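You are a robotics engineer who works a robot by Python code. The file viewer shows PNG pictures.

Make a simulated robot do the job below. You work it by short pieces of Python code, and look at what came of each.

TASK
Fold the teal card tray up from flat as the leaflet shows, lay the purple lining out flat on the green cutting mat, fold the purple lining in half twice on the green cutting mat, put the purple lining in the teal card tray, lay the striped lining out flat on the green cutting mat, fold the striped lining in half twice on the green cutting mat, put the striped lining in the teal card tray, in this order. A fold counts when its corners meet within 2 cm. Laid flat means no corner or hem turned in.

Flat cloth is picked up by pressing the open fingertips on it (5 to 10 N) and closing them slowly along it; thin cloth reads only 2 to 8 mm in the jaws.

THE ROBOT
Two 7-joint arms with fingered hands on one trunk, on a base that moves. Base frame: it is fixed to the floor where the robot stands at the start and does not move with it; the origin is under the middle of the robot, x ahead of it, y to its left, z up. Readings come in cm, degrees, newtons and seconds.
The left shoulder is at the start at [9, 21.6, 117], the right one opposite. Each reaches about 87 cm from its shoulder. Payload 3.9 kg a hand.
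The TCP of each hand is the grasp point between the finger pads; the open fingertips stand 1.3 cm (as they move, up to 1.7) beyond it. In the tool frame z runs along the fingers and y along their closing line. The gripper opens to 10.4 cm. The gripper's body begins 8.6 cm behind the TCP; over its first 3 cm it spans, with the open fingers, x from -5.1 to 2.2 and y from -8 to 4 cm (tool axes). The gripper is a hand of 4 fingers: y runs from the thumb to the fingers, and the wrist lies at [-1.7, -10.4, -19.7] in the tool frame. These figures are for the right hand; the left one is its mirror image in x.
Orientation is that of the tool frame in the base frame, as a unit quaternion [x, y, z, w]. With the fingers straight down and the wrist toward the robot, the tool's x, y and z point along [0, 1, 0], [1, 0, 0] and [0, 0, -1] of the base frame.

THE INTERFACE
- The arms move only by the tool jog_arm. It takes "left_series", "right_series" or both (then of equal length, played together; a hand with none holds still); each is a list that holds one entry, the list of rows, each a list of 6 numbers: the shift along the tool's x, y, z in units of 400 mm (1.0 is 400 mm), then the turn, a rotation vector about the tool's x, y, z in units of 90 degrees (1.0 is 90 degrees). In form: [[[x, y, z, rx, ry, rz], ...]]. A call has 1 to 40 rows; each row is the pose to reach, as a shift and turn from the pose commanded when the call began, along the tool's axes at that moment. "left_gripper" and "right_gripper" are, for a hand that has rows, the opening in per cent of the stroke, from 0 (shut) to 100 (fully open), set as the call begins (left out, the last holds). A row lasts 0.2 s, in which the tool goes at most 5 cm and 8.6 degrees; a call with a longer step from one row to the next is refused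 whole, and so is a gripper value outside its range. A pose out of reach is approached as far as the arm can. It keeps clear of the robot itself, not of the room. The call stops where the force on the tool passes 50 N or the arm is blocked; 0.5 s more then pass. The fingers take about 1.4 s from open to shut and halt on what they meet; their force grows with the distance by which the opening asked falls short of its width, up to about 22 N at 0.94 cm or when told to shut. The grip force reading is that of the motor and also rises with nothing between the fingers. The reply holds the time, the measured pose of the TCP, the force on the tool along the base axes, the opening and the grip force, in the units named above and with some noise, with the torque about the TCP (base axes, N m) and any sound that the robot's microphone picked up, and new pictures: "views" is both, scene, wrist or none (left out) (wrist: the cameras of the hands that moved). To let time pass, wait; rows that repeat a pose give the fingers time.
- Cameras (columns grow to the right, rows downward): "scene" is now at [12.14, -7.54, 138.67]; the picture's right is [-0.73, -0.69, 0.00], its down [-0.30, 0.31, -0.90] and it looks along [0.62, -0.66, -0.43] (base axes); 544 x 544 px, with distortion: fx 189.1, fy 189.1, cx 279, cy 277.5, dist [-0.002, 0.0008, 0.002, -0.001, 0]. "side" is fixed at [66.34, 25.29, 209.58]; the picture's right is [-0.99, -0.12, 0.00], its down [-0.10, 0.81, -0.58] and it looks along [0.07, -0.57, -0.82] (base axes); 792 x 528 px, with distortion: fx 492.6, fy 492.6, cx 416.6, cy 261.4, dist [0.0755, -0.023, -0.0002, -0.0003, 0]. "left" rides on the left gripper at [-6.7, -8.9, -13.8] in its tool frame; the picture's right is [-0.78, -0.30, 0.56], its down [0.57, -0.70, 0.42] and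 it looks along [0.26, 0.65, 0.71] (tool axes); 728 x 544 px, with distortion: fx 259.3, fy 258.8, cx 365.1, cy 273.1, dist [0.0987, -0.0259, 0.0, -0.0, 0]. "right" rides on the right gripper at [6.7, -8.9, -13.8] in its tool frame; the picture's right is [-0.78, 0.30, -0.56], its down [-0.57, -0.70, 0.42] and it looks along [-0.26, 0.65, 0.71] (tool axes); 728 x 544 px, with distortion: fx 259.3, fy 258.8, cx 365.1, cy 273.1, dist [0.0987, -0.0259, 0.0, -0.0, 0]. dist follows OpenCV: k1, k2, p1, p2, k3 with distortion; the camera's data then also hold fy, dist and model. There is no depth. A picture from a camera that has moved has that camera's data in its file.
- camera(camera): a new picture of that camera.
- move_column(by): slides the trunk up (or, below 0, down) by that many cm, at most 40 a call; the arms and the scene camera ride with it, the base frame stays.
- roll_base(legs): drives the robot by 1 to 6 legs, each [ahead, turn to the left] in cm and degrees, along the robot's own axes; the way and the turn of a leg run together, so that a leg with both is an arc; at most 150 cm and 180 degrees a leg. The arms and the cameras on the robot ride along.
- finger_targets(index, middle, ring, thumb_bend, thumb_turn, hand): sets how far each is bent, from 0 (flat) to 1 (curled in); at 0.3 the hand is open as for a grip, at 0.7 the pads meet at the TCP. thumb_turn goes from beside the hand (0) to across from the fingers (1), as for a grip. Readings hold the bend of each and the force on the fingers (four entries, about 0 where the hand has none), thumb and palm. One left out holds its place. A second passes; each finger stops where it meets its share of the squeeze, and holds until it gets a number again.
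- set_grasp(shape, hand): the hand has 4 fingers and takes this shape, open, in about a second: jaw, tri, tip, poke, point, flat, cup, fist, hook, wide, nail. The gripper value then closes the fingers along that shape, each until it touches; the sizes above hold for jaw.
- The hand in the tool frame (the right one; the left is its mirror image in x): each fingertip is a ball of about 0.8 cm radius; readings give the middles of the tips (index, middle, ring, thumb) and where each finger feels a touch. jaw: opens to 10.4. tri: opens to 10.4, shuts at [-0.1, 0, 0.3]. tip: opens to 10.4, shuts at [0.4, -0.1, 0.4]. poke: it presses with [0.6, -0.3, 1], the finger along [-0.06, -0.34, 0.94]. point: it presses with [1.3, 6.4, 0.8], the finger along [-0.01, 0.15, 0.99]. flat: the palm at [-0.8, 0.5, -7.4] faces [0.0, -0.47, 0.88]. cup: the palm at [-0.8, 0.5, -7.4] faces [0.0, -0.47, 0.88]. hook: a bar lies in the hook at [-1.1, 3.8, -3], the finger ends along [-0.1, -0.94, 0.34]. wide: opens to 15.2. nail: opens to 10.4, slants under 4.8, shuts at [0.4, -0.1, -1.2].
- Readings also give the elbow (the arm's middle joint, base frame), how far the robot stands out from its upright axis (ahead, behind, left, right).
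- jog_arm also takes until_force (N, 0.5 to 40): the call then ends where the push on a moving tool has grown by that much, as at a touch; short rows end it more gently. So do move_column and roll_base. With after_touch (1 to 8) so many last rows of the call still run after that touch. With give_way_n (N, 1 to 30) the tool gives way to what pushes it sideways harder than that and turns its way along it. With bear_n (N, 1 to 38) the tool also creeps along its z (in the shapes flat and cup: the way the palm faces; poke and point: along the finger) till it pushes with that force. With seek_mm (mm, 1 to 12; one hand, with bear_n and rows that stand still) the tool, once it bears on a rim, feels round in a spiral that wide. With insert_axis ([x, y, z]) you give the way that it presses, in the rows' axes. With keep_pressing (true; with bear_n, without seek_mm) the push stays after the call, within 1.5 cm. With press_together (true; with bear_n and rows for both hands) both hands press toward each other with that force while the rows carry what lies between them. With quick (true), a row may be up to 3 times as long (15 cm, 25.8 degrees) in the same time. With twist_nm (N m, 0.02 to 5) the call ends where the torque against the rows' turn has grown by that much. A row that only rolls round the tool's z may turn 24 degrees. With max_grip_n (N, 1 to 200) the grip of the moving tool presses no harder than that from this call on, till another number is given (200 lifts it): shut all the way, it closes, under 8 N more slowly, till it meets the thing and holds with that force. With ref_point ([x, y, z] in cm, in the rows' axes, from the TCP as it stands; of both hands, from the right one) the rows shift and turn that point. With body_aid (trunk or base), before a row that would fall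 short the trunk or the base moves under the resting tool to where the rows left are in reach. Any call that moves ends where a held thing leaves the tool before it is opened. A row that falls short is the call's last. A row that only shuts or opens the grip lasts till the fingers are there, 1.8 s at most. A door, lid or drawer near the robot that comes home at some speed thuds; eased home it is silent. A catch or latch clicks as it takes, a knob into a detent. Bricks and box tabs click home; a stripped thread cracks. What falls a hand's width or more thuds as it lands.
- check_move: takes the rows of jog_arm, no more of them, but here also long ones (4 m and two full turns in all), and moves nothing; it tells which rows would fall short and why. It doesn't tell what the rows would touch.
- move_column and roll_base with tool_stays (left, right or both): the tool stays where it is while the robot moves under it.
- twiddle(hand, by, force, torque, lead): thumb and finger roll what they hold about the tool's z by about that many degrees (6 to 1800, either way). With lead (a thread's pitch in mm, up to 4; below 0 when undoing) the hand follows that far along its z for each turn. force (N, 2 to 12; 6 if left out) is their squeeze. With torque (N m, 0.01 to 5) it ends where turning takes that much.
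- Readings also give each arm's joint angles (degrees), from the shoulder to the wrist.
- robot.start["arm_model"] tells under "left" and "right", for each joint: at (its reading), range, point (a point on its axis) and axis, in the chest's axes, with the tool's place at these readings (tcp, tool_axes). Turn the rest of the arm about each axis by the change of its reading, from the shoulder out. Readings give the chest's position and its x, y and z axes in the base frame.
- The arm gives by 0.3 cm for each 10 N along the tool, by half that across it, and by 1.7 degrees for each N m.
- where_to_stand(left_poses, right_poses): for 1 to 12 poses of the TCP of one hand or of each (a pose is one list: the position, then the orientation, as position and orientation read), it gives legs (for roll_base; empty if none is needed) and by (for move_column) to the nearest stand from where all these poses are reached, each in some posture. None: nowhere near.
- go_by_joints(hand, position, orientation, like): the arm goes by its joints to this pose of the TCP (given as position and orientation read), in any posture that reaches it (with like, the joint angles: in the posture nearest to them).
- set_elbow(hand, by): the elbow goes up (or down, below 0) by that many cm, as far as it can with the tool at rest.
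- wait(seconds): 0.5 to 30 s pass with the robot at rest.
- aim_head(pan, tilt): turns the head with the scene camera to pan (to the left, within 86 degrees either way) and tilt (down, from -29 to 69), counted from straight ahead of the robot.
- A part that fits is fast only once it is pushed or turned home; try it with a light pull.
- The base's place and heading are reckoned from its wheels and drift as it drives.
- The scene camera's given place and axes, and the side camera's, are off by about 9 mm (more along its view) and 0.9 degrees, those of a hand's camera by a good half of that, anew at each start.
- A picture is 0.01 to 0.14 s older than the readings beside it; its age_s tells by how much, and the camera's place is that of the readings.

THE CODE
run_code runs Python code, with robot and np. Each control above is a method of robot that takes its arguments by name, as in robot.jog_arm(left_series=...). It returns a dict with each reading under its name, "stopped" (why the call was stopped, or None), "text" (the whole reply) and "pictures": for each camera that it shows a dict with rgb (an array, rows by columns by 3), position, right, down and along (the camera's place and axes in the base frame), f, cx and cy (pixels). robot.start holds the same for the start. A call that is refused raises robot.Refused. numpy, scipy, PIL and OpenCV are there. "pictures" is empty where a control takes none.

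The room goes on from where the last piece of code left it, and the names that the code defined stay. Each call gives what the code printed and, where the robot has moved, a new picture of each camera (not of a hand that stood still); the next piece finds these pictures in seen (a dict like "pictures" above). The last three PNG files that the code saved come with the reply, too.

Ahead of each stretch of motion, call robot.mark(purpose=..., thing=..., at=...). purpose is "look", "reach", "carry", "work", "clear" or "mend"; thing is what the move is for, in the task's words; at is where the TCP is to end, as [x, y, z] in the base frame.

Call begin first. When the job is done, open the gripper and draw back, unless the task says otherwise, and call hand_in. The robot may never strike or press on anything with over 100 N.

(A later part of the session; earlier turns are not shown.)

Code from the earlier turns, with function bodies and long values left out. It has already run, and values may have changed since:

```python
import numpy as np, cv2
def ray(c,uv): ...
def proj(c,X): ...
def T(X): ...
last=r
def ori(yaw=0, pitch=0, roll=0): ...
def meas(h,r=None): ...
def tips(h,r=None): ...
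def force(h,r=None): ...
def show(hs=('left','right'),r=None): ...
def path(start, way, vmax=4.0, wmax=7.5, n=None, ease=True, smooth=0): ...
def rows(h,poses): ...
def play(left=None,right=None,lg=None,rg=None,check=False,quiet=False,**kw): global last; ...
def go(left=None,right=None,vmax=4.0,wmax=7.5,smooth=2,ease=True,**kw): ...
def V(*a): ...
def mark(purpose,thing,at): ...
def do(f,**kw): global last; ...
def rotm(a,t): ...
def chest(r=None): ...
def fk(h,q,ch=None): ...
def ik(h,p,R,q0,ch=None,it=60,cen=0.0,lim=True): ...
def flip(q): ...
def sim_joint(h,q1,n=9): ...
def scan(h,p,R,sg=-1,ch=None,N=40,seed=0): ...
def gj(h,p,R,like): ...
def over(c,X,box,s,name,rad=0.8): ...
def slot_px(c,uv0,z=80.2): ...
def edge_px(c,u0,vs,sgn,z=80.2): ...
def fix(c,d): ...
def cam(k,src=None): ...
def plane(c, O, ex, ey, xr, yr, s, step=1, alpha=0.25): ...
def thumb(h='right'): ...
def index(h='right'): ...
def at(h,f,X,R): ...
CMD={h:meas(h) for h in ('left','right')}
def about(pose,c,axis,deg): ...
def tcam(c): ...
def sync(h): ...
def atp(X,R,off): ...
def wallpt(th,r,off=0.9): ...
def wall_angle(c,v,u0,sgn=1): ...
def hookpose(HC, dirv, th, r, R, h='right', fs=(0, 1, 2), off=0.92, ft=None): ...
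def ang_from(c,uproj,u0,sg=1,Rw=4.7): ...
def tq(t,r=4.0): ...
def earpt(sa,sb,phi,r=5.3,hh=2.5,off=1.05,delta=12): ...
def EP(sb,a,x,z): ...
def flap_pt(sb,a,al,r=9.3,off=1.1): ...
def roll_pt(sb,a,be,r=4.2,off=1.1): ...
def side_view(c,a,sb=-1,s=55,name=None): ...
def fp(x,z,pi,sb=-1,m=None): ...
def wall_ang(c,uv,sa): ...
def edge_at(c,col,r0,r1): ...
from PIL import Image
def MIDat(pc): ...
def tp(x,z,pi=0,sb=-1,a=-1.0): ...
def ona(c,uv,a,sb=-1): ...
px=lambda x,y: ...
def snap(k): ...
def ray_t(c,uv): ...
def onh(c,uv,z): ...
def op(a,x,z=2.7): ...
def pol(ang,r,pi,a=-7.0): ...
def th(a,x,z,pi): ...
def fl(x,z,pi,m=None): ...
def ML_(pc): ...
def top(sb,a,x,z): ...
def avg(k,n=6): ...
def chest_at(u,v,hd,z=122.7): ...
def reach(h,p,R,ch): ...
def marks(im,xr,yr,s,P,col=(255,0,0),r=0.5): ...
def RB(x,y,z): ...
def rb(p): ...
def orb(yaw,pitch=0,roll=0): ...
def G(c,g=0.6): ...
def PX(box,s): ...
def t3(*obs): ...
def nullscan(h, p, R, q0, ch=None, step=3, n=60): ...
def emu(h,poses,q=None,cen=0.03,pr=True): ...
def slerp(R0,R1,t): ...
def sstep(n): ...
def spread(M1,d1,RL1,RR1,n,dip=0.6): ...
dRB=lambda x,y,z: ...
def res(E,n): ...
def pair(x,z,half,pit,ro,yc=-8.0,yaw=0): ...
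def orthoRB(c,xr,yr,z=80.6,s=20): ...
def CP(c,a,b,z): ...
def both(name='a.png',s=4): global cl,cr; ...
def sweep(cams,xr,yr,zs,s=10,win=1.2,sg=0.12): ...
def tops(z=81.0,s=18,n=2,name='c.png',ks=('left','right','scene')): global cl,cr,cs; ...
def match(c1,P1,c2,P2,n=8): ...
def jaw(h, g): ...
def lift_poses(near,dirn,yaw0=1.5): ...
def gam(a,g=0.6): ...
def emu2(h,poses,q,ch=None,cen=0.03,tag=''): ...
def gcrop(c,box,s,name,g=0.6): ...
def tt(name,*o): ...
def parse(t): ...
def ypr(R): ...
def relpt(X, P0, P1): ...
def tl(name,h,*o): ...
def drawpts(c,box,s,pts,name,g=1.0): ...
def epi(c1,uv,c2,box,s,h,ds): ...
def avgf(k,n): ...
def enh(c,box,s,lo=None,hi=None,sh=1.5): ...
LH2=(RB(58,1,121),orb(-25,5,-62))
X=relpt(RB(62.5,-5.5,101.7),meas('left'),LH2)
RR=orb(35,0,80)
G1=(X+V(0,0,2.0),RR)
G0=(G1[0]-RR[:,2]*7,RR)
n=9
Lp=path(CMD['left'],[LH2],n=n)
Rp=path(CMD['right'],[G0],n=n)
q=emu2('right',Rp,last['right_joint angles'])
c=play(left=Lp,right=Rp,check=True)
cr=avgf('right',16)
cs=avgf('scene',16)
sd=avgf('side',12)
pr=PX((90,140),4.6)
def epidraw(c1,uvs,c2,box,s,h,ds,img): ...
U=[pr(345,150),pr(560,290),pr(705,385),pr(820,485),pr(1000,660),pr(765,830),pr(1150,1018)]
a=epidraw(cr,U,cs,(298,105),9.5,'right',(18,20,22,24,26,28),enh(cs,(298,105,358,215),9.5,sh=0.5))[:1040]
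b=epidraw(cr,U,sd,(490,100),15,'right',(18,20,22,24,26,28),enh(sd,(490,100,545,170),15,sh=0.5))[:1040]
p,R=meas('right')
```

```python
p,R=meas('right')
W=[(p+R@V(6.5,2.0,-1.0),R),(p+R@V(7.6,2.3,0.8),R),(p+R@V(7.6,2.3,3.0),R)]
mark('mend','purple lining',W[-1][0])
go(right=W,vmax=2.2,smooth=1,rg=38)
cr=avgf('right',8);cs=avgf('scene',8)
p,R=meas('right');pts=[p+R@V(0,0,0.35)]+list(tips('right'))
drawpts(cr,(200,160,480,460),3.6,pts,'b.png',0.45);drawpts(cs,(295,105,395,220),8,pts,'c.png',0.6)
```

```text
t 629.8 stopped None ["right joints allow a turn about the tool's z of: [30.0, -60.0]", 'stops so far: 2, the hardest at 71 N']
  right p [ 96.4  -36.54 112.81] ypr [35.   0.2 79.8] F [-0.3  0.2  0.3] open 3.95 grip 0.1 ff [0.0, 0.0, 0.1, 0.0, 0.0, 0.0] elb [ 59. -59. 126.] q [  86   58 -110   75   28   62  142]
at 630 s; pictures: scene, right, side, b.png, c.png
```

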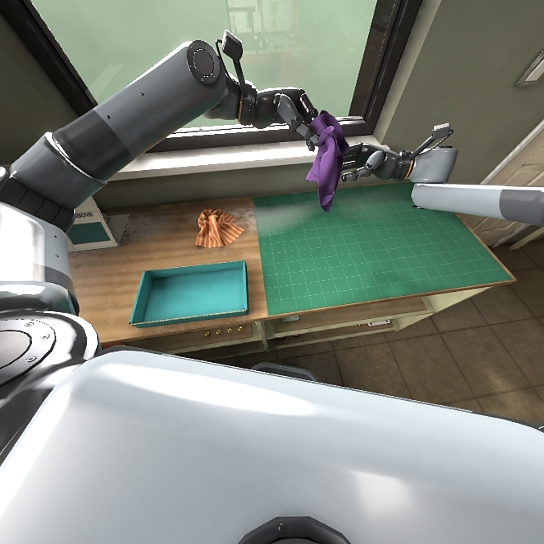

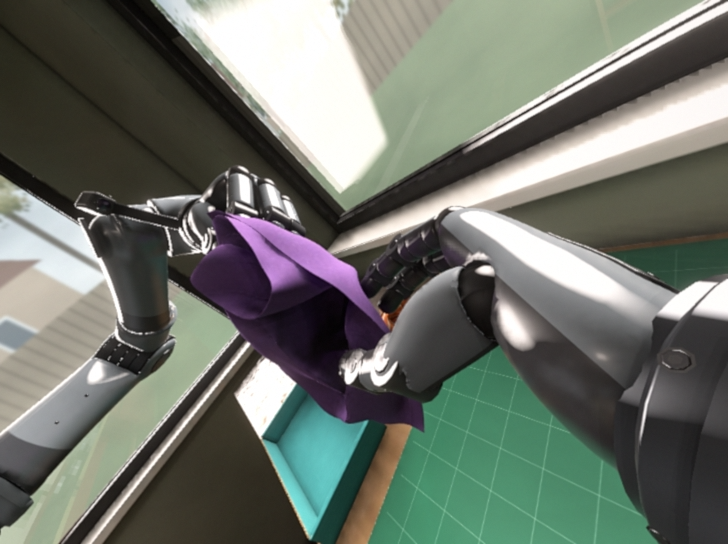

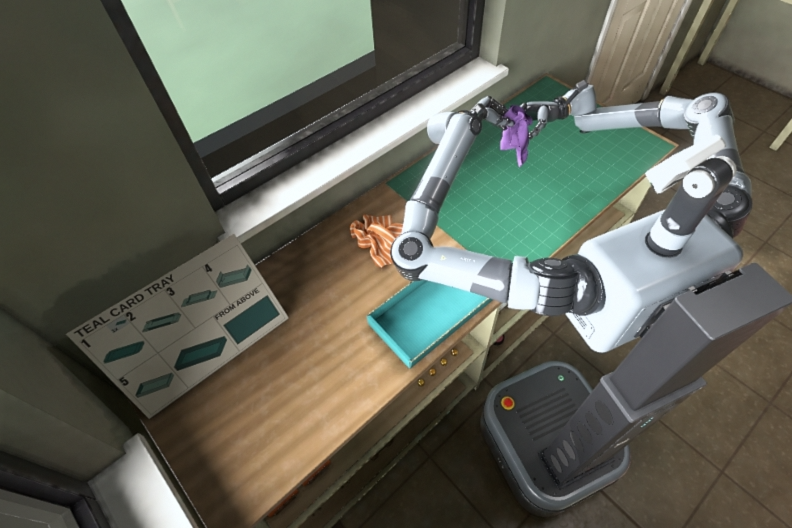

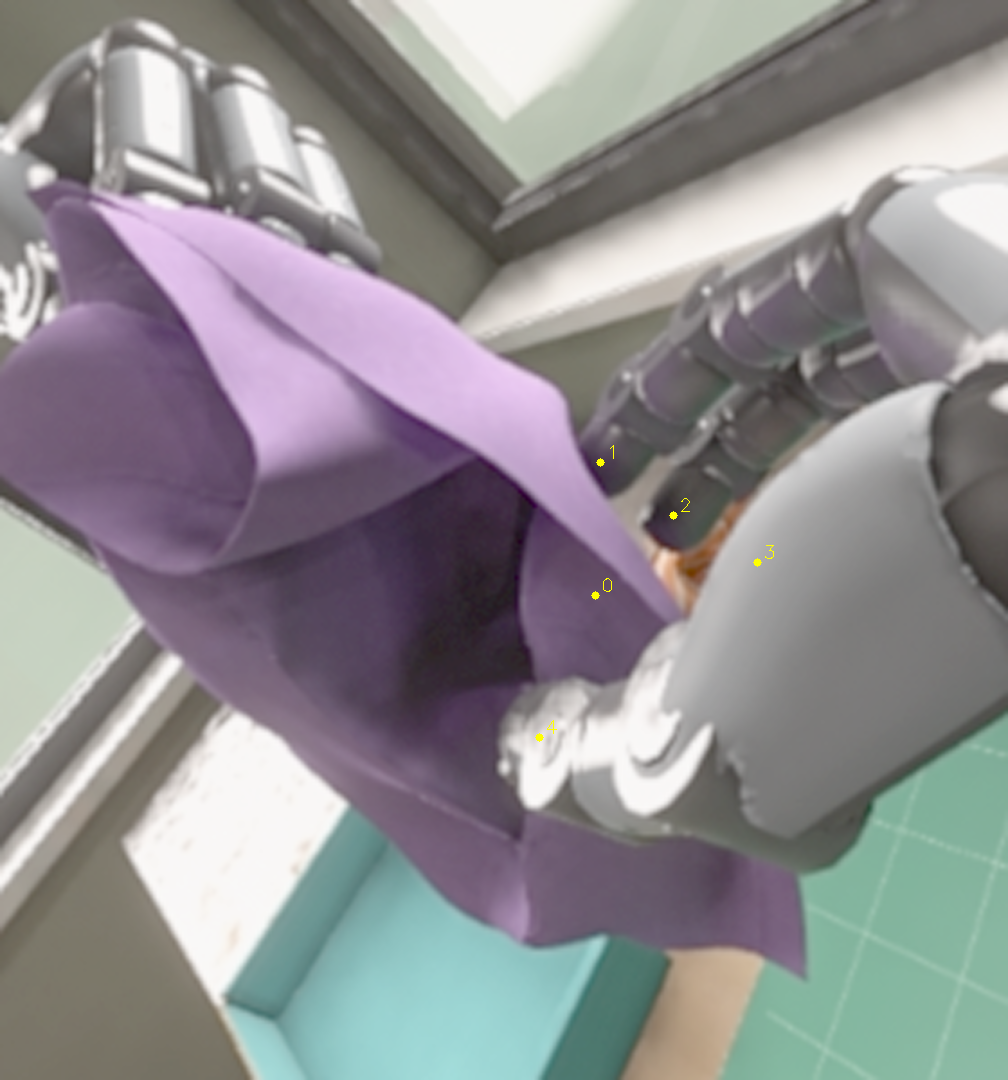

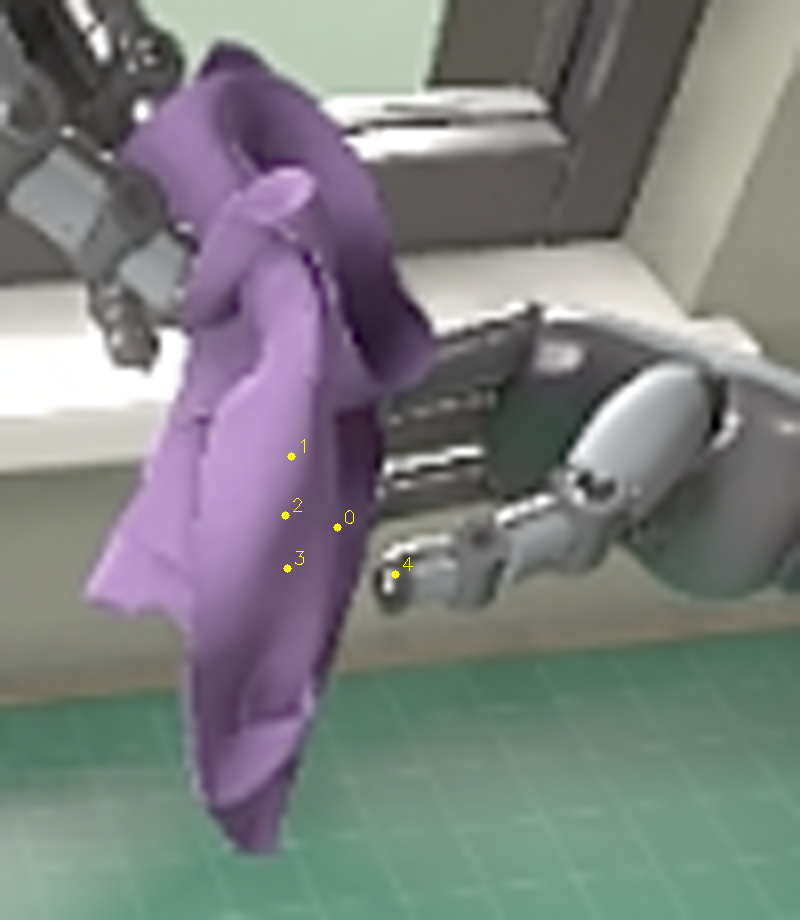

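```python
p,R=CMD['right']
W=(p+R@V(0,0.5,0.9),R)
play(right=path(CMD['right'],[W],n=2)+[W]*8,rg=0,max_grip_n=7.5)
play(right=[W]*2,rg=0,max_grip_n=11)
cr=avgf('right',8);cs=avgf('scene',8)
p,R=meas('right');pts=[p+R@V(0,0,0.35)]+list(tips('right'));print(last['right_fingertips'])
drawpts(cr,(200,160,480,460),3.6,pts,'b.png',0.45);drawpts(cs,(295,105,395,220),8,pts,'c.png',0.6)
```

```text
t 632.5 stopped None ["right joints allow a turn about the tool's z of: [30.0, -60.0]", 'stops so far: 2, the hardest at 71 N']
  right p [ 96.61 -35.53 112.63] ypr [35.   0.2 79.8] F [ 0.   0.3 -0.1] open 0.0 grip 7.3 ff [0.0, 0.1, 0.1, 0.0, 0.1, 0.0] elb [ 59. -59. 126.] q [  86   58 -110   76   28   60  142]
t 633.1 stopped None ["right joints allow a turn about the tool's z of: [30.0, -60.0]", 'stops so far: 2, the hardest at 71 N']
  right p [ 96.61 -35.53 112.62] ypr [35.   0.2 79.8] F [ 0.3  0.8 -0.3] open 0.0 grip 10.8 ff [0.0, 0.1, 0.0, 0.1, 0.0, 0.1] elb [ 59. -59. 126.] q [  86   58 -110   76   28   60  142]
[[0.71, 0.17, 0.4], [-1.13, 0.23, 0.52], [-2.93, -0.04, -0.02], [-0.01, -0.94, 0.33]]
at 633 s; pictures: scene, right, side, b.png, c.png
```

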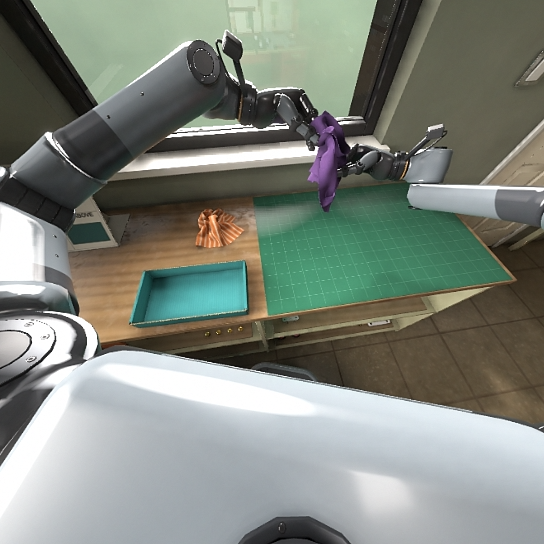

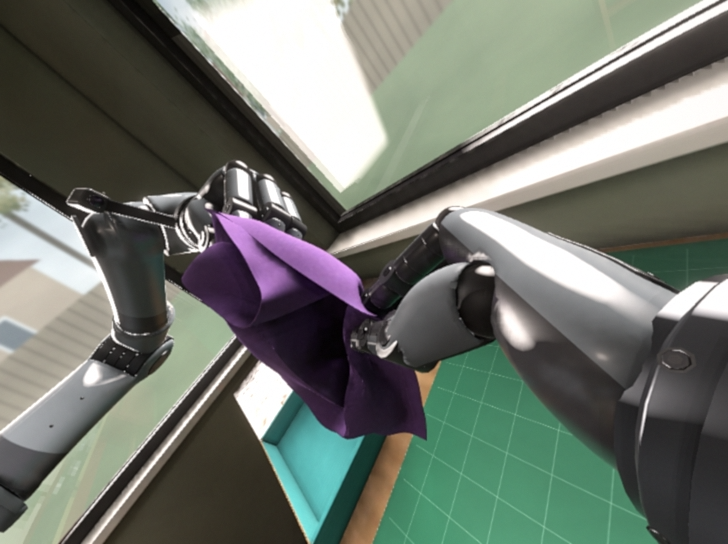

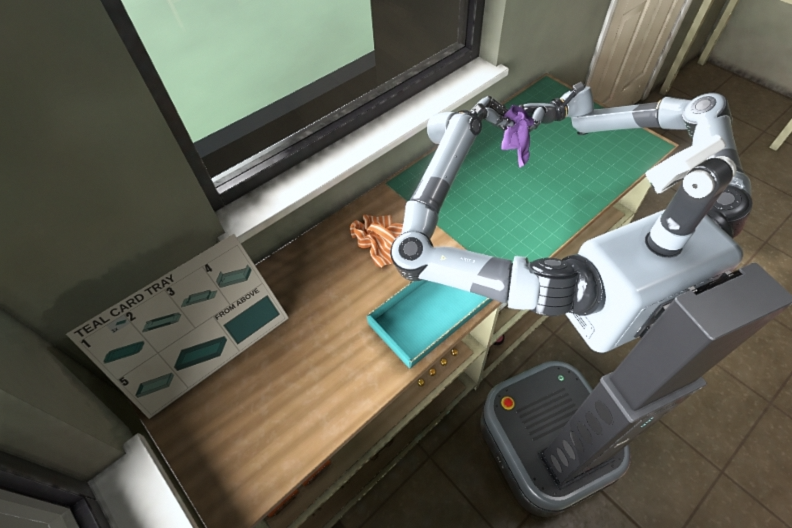

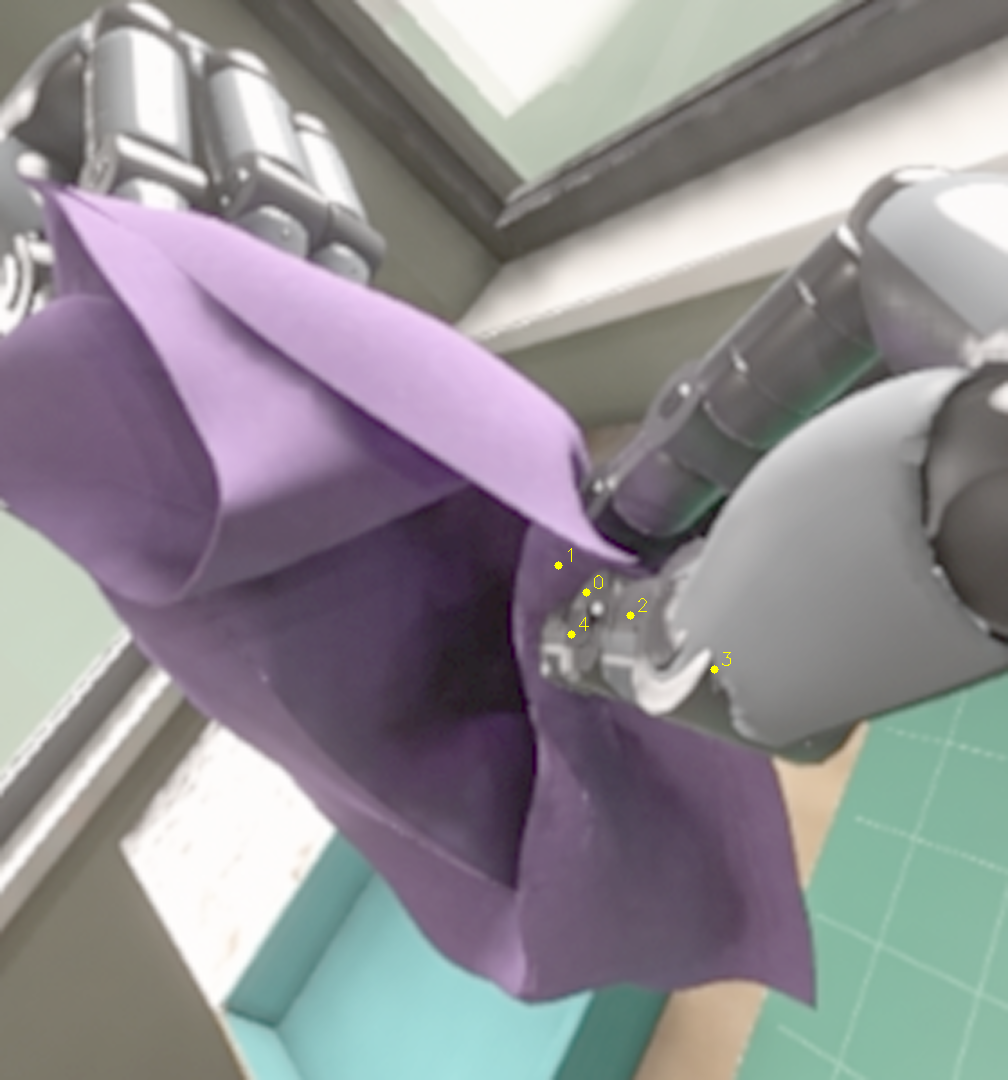

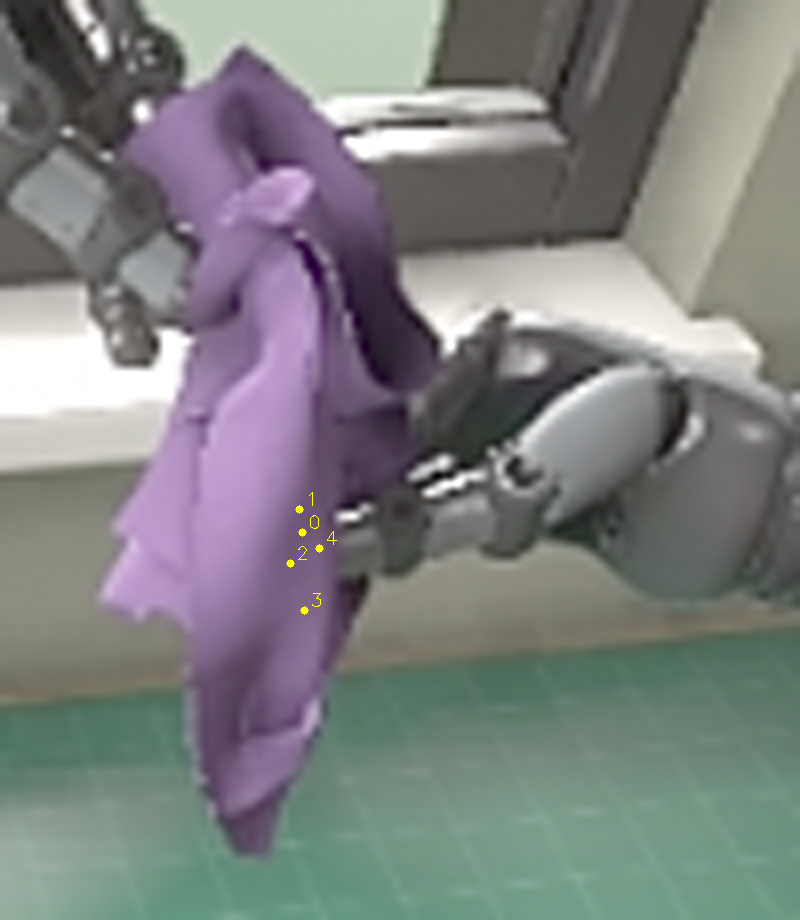

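```python
p,R=CMD['left']
LW=[(p-R[:,2]*3+V(0,0,0.5),R),(RB(58,9,119),orb(-18,3,-66)),(RB(57,12,113),orb(-8,0,-75))]
RH=(RB(59,-7,119),orb(22,3,70))
n=13
Lp=[(p,R)]*3+path(CMD['left'],LW,n=n,smooth=2)
Rp=[CMD['right']]*8+path(CMD['right'],[RH],n=n-5)
emu2('right',Rp,last['right_joint angles']);emu2('left',Lp,last['left_joint angles'])
c=play(left=Lp,right=Rp,check=True)
if c['text'].startswith('every'):
    mark('mend','purple lining',RH[0])
    play(left=Lp,right=Rp,lg=45)
    robot.wait(seconds=0.5)
    cl=avgf('left',6);cr=avgf('right',6);cs=avgf('scene',6)
    Image.fromarray(np.hstack([gam(cl['rgb'],0.8),gam(cr['rgb'],0.8)])).save('a.png')
    gcrop(cs,(260,90,400,270),5.5,'c.png',0.6)
```

```text
right end [  94.   77. -107.   99.   22.   38.  144.] maxstep 4 err 0.0 margin 28 elb [ 51. -62. 131.]
 left end [ 20.  65. -13. 117. 112. -36.  43.] maxstep 4 err 0.0 margin 27 elb [ 72.  27. 111.]
every row is in reach
left fingertips at the last pose, as now bent (base frame): [[63.0, -78.8, 113.4], [63.3, -77.8, 111.8], [64.0, -77.5, 110.1], [62.9, -77.5, 112.6]]
right fingertips at the last pose, as now bent (base frame): [[48.6, -88.6, 119.6], [48.3, -89.1, 117.8], [47.6, -89.9, 116.3], [47.5, -88.2, 118.9]]
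t 637.8 stopped None ["left joints allow a turn about the tool's z of: [130.0, -160.0]", "right joints allow a turn about the tool's z of: [30.0, -110.0]", 'stops so far: 2, the hardest at 71 N']
  left p [ 98.58 -18.81 112.97] ypr [ -8.3  -0.5 -75. ] F [1.4 0.3 0.6] open 4.6 grip 0.1 ff [0.0, 0.1, 0.0, 0.0, 0.0, 0.0] elb [ 74.  29. 119.] q [ 34  79 -31 114 137 -27  28]
  right p [ 94.1  -37.24 119.12] ypr [21.9  3.1 70. ] F [ 0.2 -0.4 -0.8] open 0.0 grip 11.3 ff [0.0, 0.0, 0.0, 0.0, 0.0, 0.1] elb [ 51. -62. 132.] q [  94   78 -108  100   23   38  143]
at 639 s; pictures: scene, right, left, side, a.png, c.png
```

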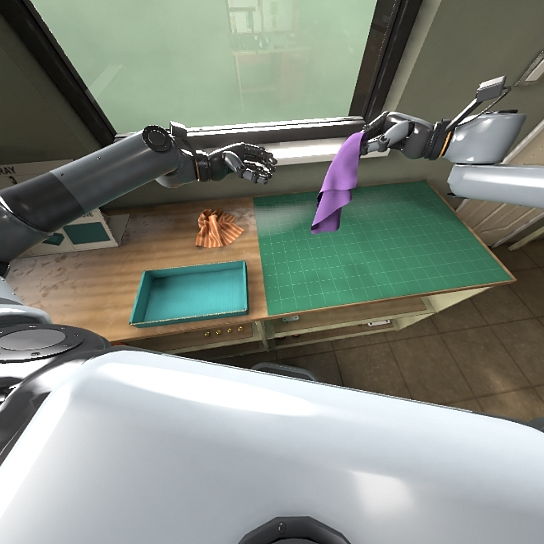

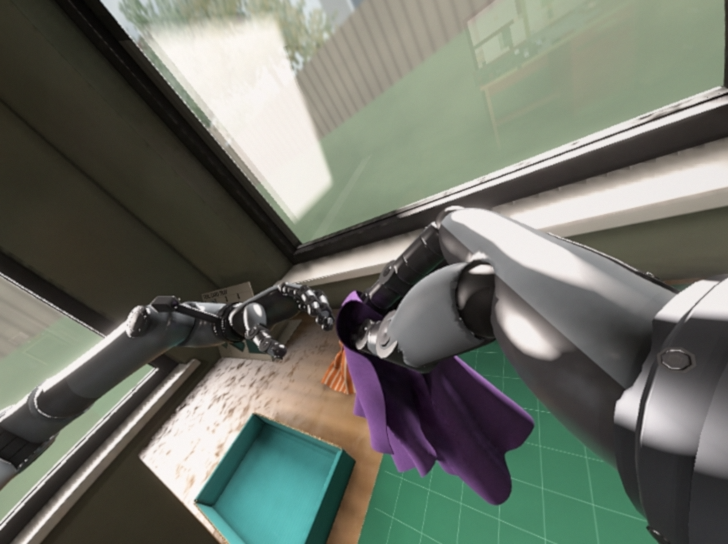

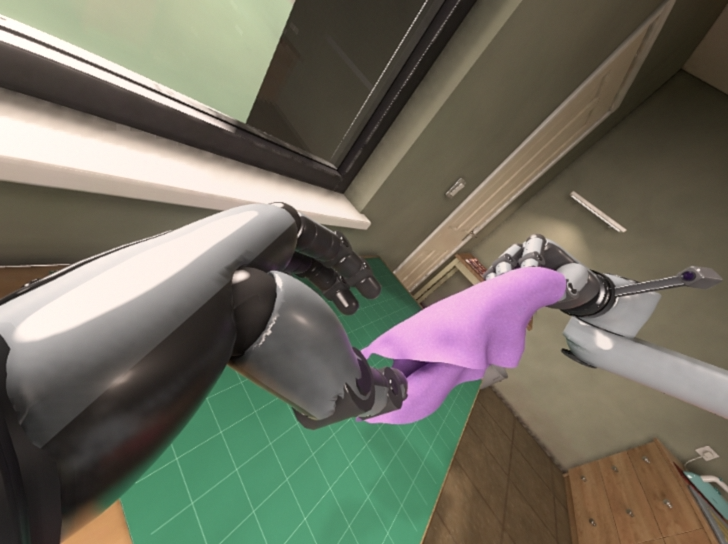

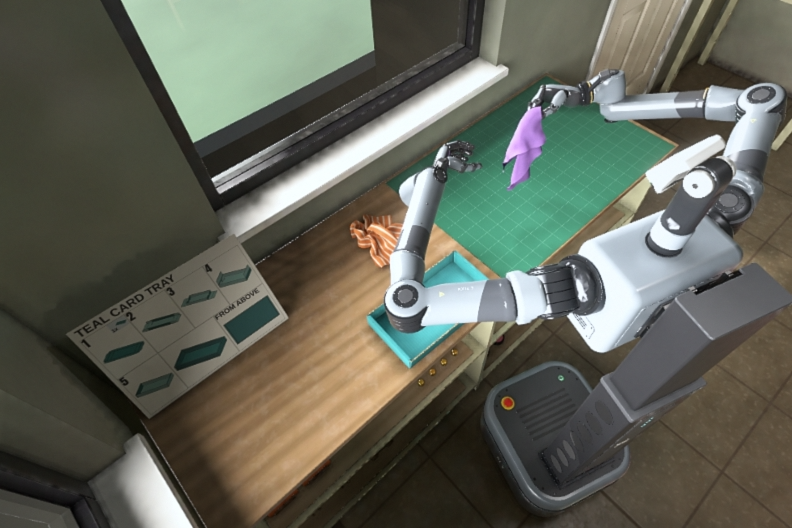

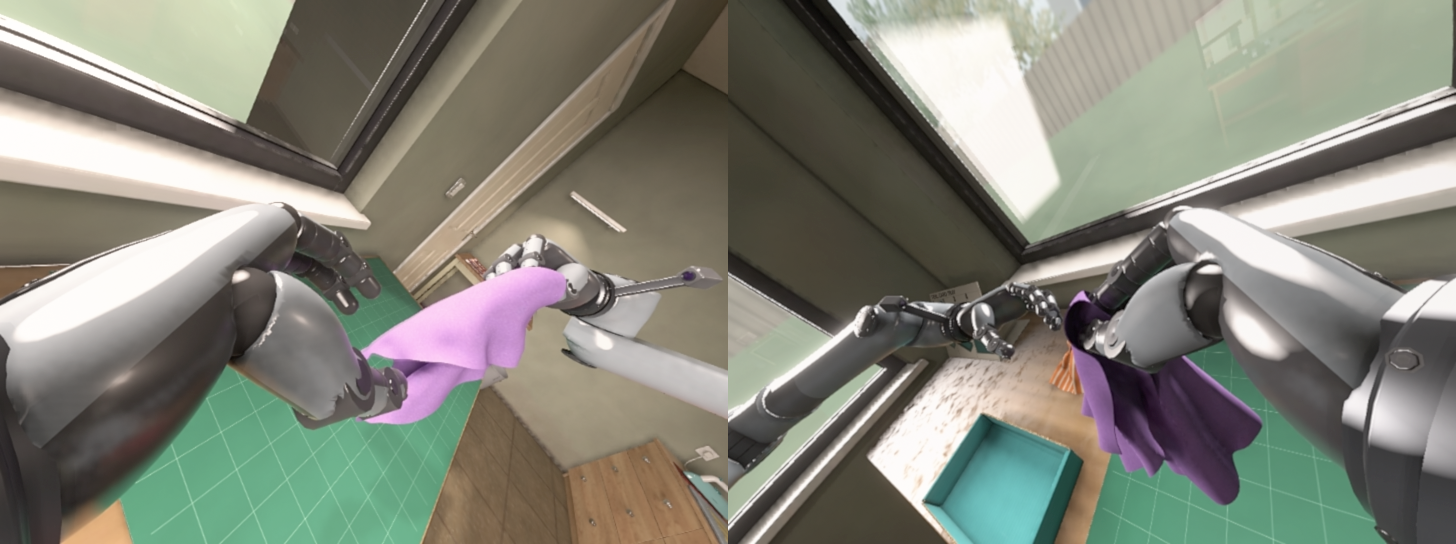

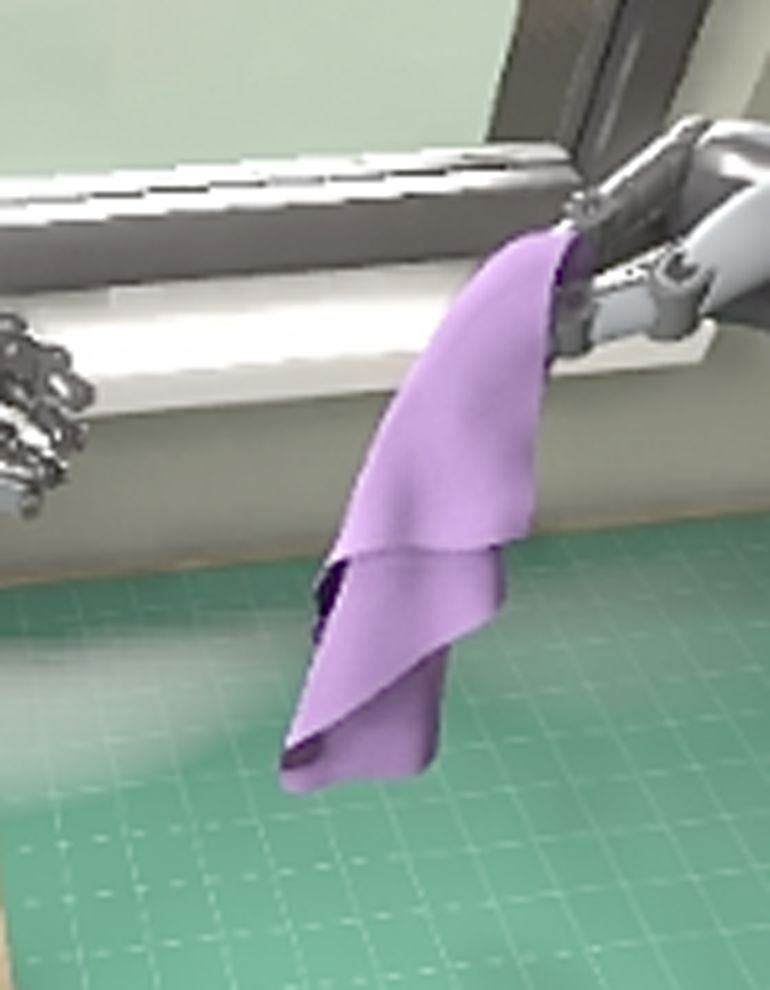

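```python
cl=avgf('left',12);cr=avgf('right',12);cs=avgf('scene',12);sd=avgf('side',10)
Image.fromarray(enh(cl,(345,255,580,435),5,sh=1.2)).save('a.png')
Image.fromarray(enh(cr,(325,280,545,515),4.5,sh=1.2)).save('b.png')
Image.fromarray(np.hstack([enh(cs,(300,122,375,242),8.8,sh=1)[:1040],enh(sd,(492,100,556,198),10.7,sh=1)[:1040]])).save('c.png')
```

```text
at 639 s; pictures: a.png, b.png, c.png
```

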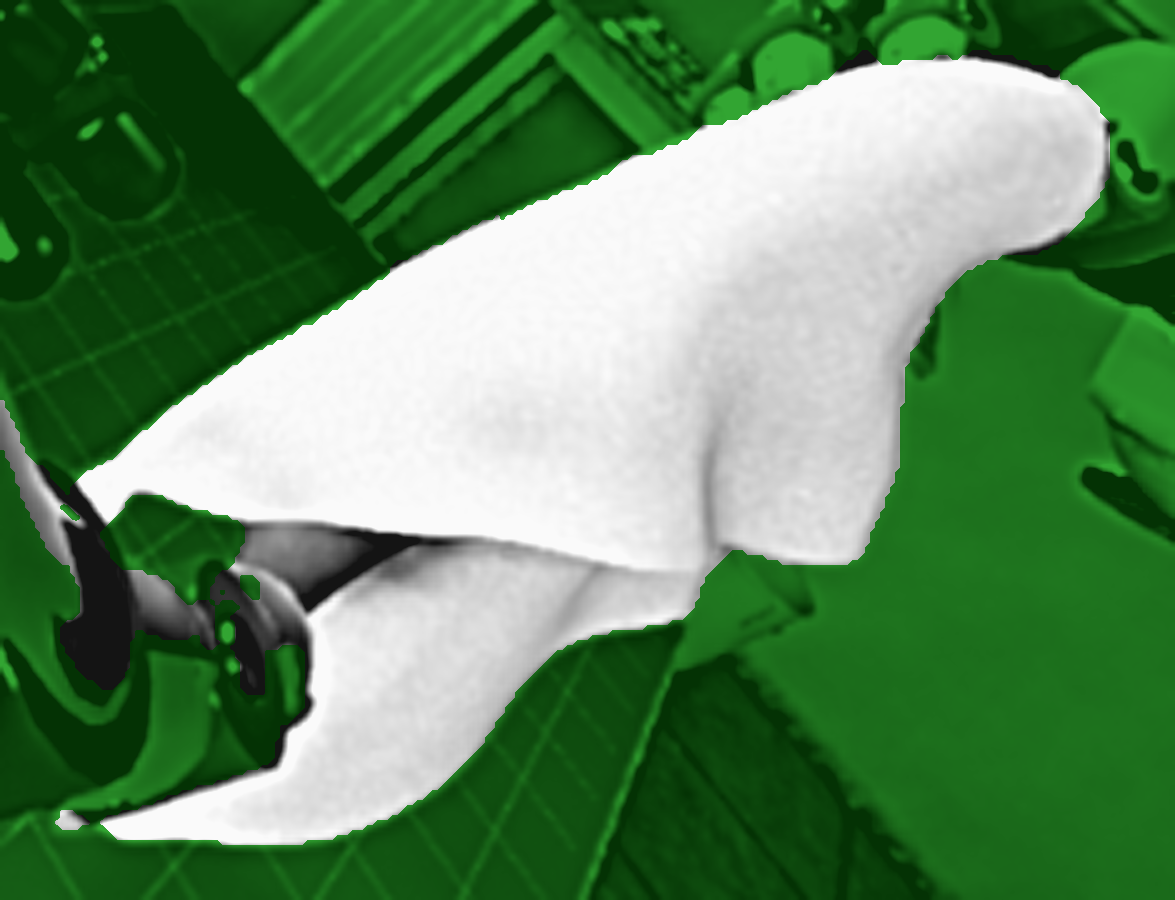

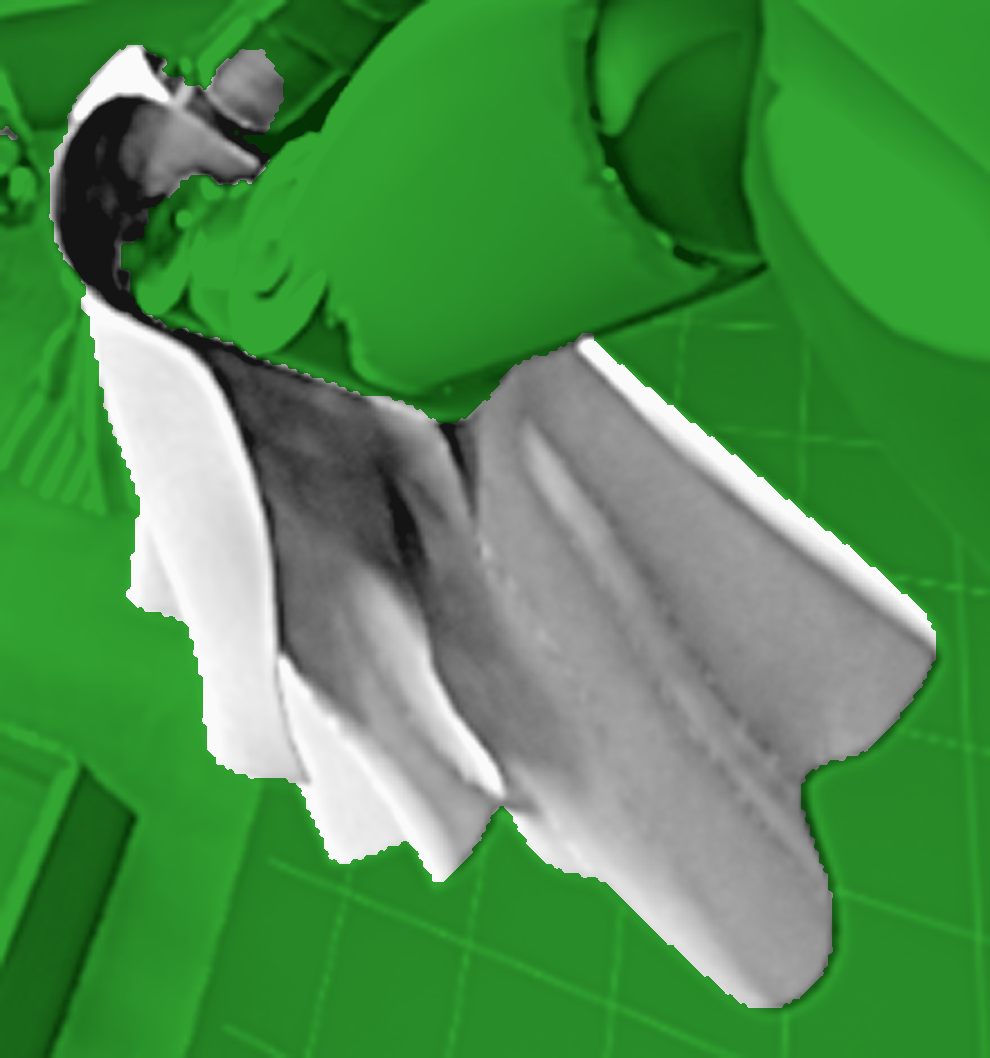

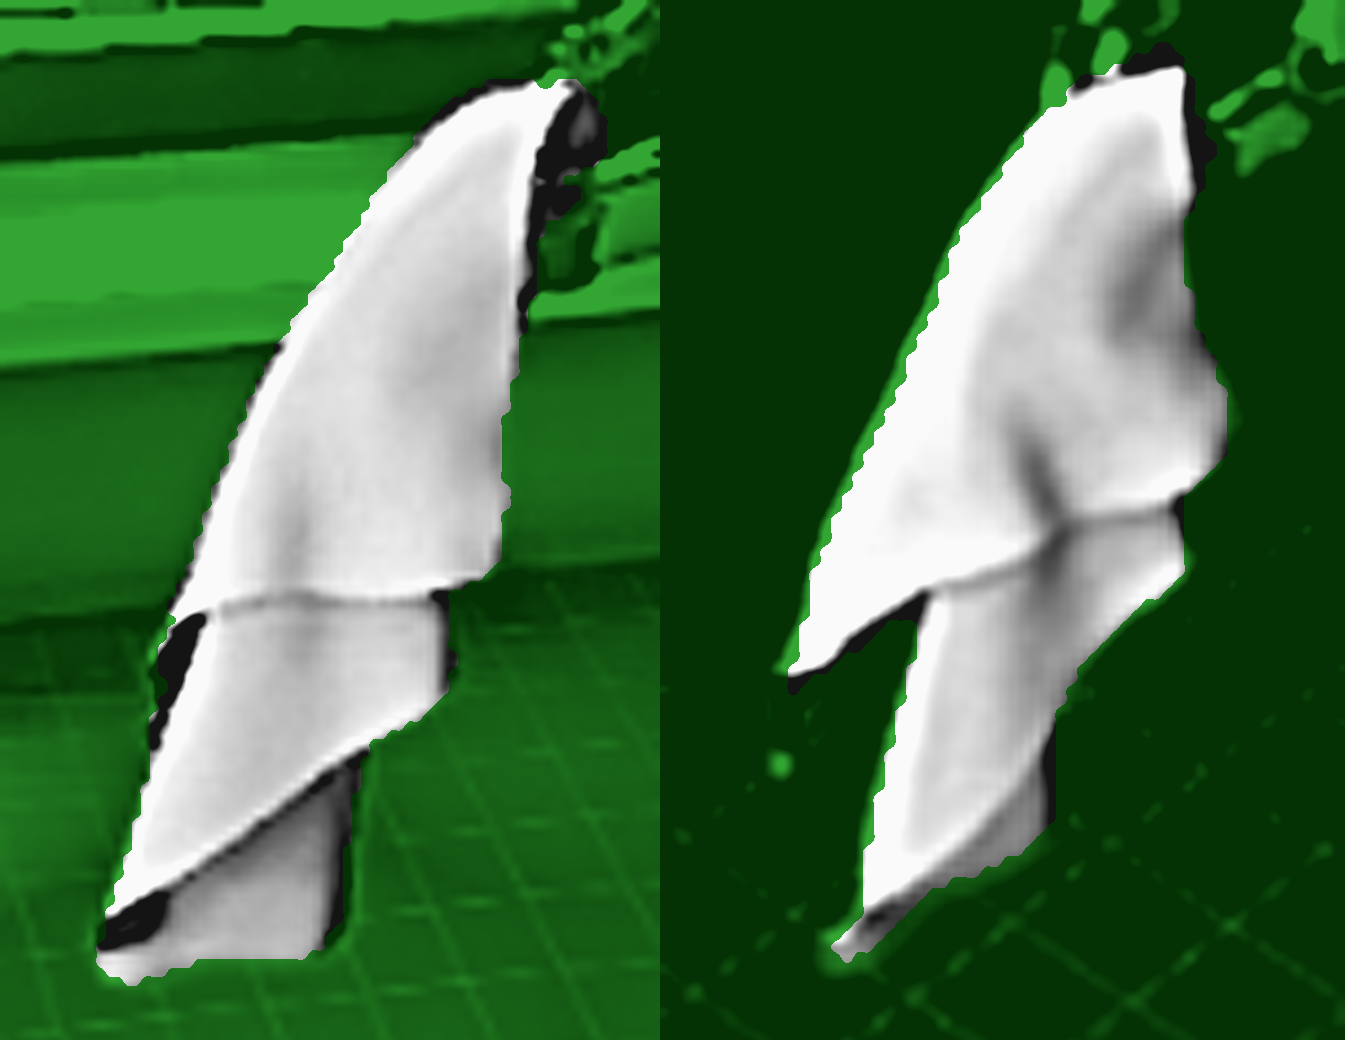

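```python
pl=PX((345,255),5);pr=PX((325,280),4.5);pc=PX((300,122),8.8);ps=PX((492,100),10.7)
K=tl('corner lr','left',(cl,pl(862,562)),(cr,pr(312,785)))
tl('corner ls','left',(cl,pl(862,562)),(cs,pc(498,572)))
tl('corner rs','left',(cr,pr(312,785)),(cs,pc(498,572)))
tl('corner rs2','left',(cr,pr(210,752)),(cs,pc(498,572)))
tl('corner lr2','left',(cl,pl(862,562)),(cr,pr(210,752)))
tl('notch','left',(cl,pl(722,547)),(cs,pc(300,592)))
tl('bulge','left',(cl,pl(680,570)),(cr,pr(128,600)))
tl('far','left',(cl,pl(80,490)),(sd,ps(785-660,680)))
tl('far s','left',(cl,pl(135,492)),(cs,pc(195,615)))
tl('bottom','left',(cl,pl(60,820)),(cs,pc(120,980)))
tl('bottom r','left',(cr,pr(770,1005)),(cs,pc(120,980)))
tl('second','left',(cl,pl(690,618)),(cr,pr(440,880)))
tl('second','left',(cl,pl(690,618)),(cr,pr(335,860)))
tl('second','left',(cl,pl(690,618)),(cs,pc(445,690)))
print(np.array([rb(t) for t in tips('right')]))
gcrop(cl,(345,255,580,435),5,'a.png',2.2);gcrop(cr,(325,280,545,515),4.5,'b.png',0.6)
```

```text
corner lr RB [ 53.67  -9.12 112.68] tool [-5.22 -0.54 20.65] [0.28 0.28]
corner ls RB [ 53.64  -9.54 112.96] tool [-5.6  -0.52 20.99] [0.45 0.45]
corner rs RB [ 53.92  -9.61 113.35] tool [-5.98 -0.24 20.92] [0.05 0.05]
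corner rs2 RB [ 53.18  -9.09 114.18] tool [-6.67 -1.05 20.31] [0.45 0.45]
corner lr2 RB [ 53.34  -7.72 113.08] tool [-5.25 -1.07 19.26] [0.03 0.03]
notch RB [ 54.46  -4.94 111.85] tool [-3.32 -0.36 16.77] [0.02 0.02]
bulge RB [ 54.25  -3.26 111.52] tool [-2.58 -0.81 15.28] [0.06 0.06]
far RB [64.62 -4.8  98.12] tool [10.26  9.8  18.73] [1.17 1.17]
far s RB [ 62.64  -2.26 102.99] tool [ 6.16  7.43 15.33] [1.97 1.97]
bottom RB [56.86 -2.63 93.93] tool [14.65  1.86 18.84] [0.08 0.08]
bottom r RB [58.38 -4.79 90.7 ] tool [17.26  3.7  21.52] [2.26 2.26]
second RB [ 54.12  -9.01 108.78] tool [-1.41 -0.07 21.5 ] [0.09 0.09]
second RB [ 53.68  -7.7  109.32] tool [-1.61 -0.71 20.16] [0.25 0.25]
second RB [ 54.27  -9.48 108.97] tool [-1.71  0.14 21.87] [0.41 0.41]
[[ 58.69  -6.41 119.66]
 [ 59.03  -6.83 117.89]
 [ 59.27  -7.94 116.38]
 [ 57.81  -7.1  118.95]]
at 639 s; pictures: a.png, b.png
```

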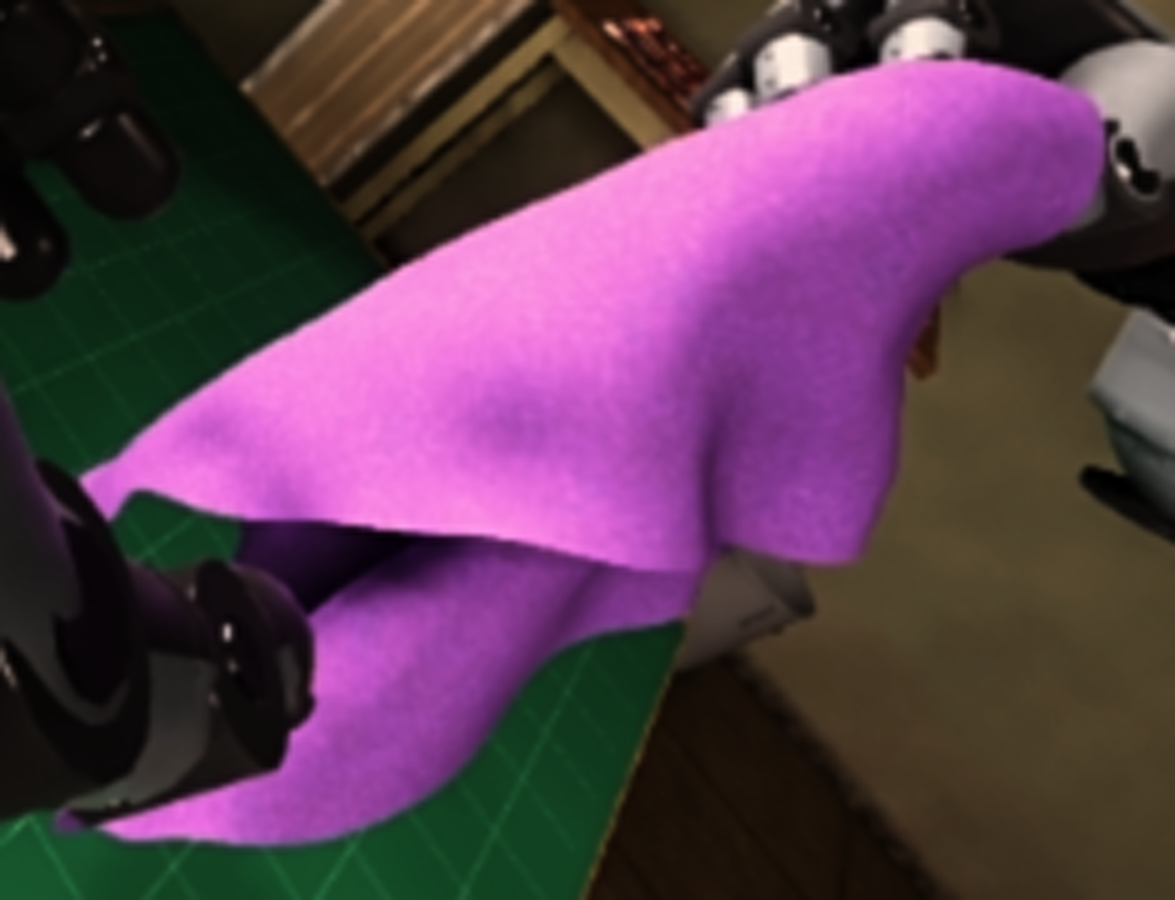

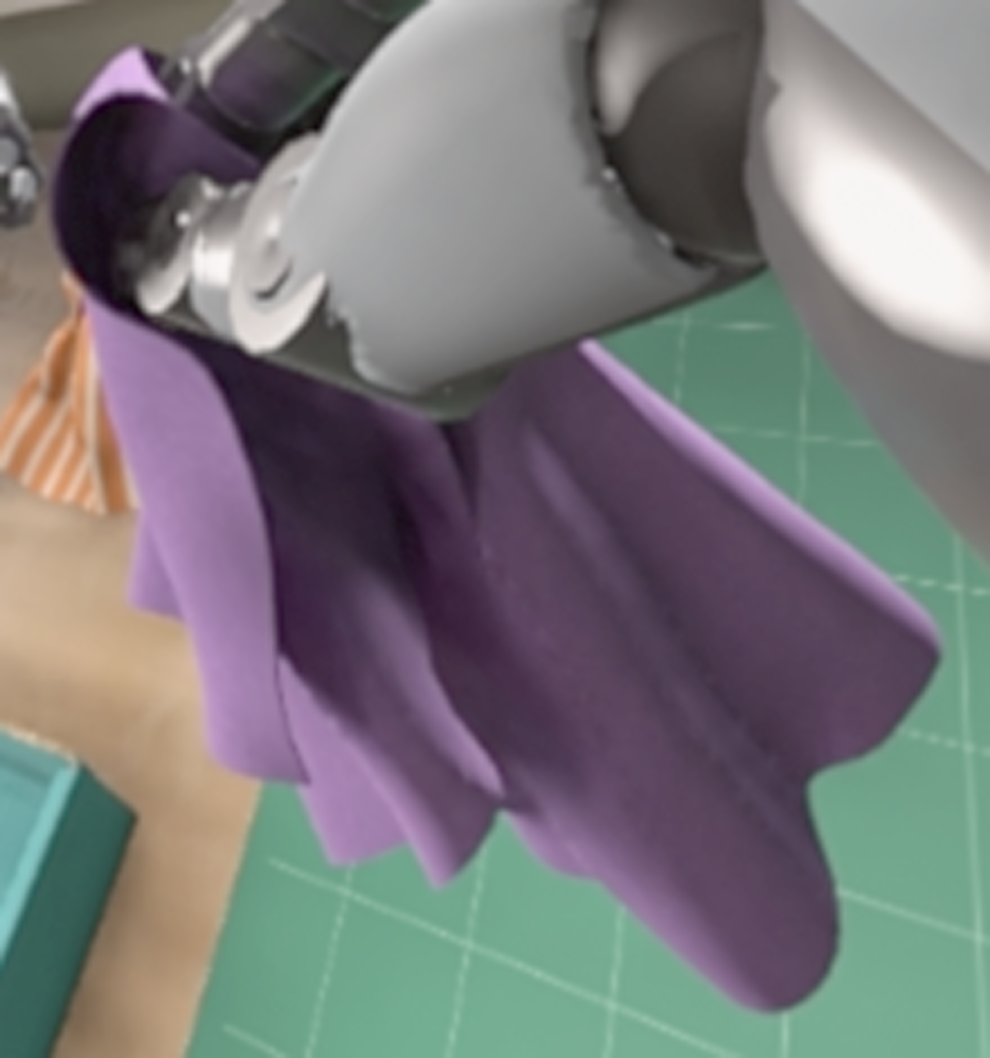

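```python
RH=(RB(60,-7,124),orb(22,3,70))
RL=orb(8,0,-85);PL0=(RB(56,6.0,101),RL)
n=12
Lp=path(CMD['left'],[PL0],n=n);Rp=path(CMD['right'],[RH],n=n)
emu2('right',Rp,last['right_joint angles']);emu2('left',Lp,last['left_joint angles'])
c=play(left=Lp,right=Rp,check=True)
if c['text'].startswith('every'):
    mark('mend','purple lining',RB(57,-3,101))
    play(left=Lp,right=Rp,lg=38)
    cl=avgf('left',8);cr=avgf('right',8);cs=avgf('scene',8);sd=avgf('side',6)
    gcrop(cl,(340,180,640,440),3.8,'a.png',1.6);gcrop(cr,(325,280,545,515),4.5,'b.png',0.55)
    Image.fromarray(np.hstack([gcrop(cs,(285,105,380,235),8,None,0.7),gcrop(sd,(480,85,560,189),10,None,1.2)])).save('c.png')
```

```text
right end [ 102.   77. -111.   95.   22.   41.  150.] maxstep 1 err 0.0 margin 22 elb [ 51. -61. 134.]
 left end [ 39.  73. -63. 122. 119.  18.  37.] maxstep 8 err 0.0 margin 21 elb [ 76.  26. 116.]
every row is in reach
left fingertips at the last pose, as now bent (base frame): [[59.3, -82.8, 101.8], [59.4, -82.6, 99.7], [59.9, -82.2, 97.7], [55.4, -77.8, 100.9]]
right fingertips at the last pose, as now bent (base frame): [[49.1, -89.4, 124.6], [48.9, -89.9, 122.8], [48.1, -90.7, 121.3], [48.0, -89.1, 123.9]]
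t 642.0 stopped None ["left joints allow a turn about the tool's z of: [0.0, -170.0]", "right joints allow a turn about the tool's z of: [20.0, -100.0]", 'stops so far: 2, the hardest at 71 N']
  left p [ 95.62 -24.2  100.86] ypr [  7.6  -0.6 -84.8] F [-0.7  0.4  1.1] open 4.02 grip 0.2 ff [0.0, 0.0, 0.0, 0.0, 0.0, 0.0] elb [ 74.  26. 113.] q [ 30  69 -51 120 129  10  25]
  right p [ 95.11 -37.56 124.09] ypr [21.9  3.1 70.1] F [-0.4  0.  -0.3] open 0.0 grip 11.7 ff [0.1, 0.0, 0.1, 0.1, 0.0, 0.0] elb [ 51. -61. 134.] q [ 102   77 -110   96   22   41  150]
at 642 s; pictures: scene, right, left, side, a.png, b.png, c.png
```

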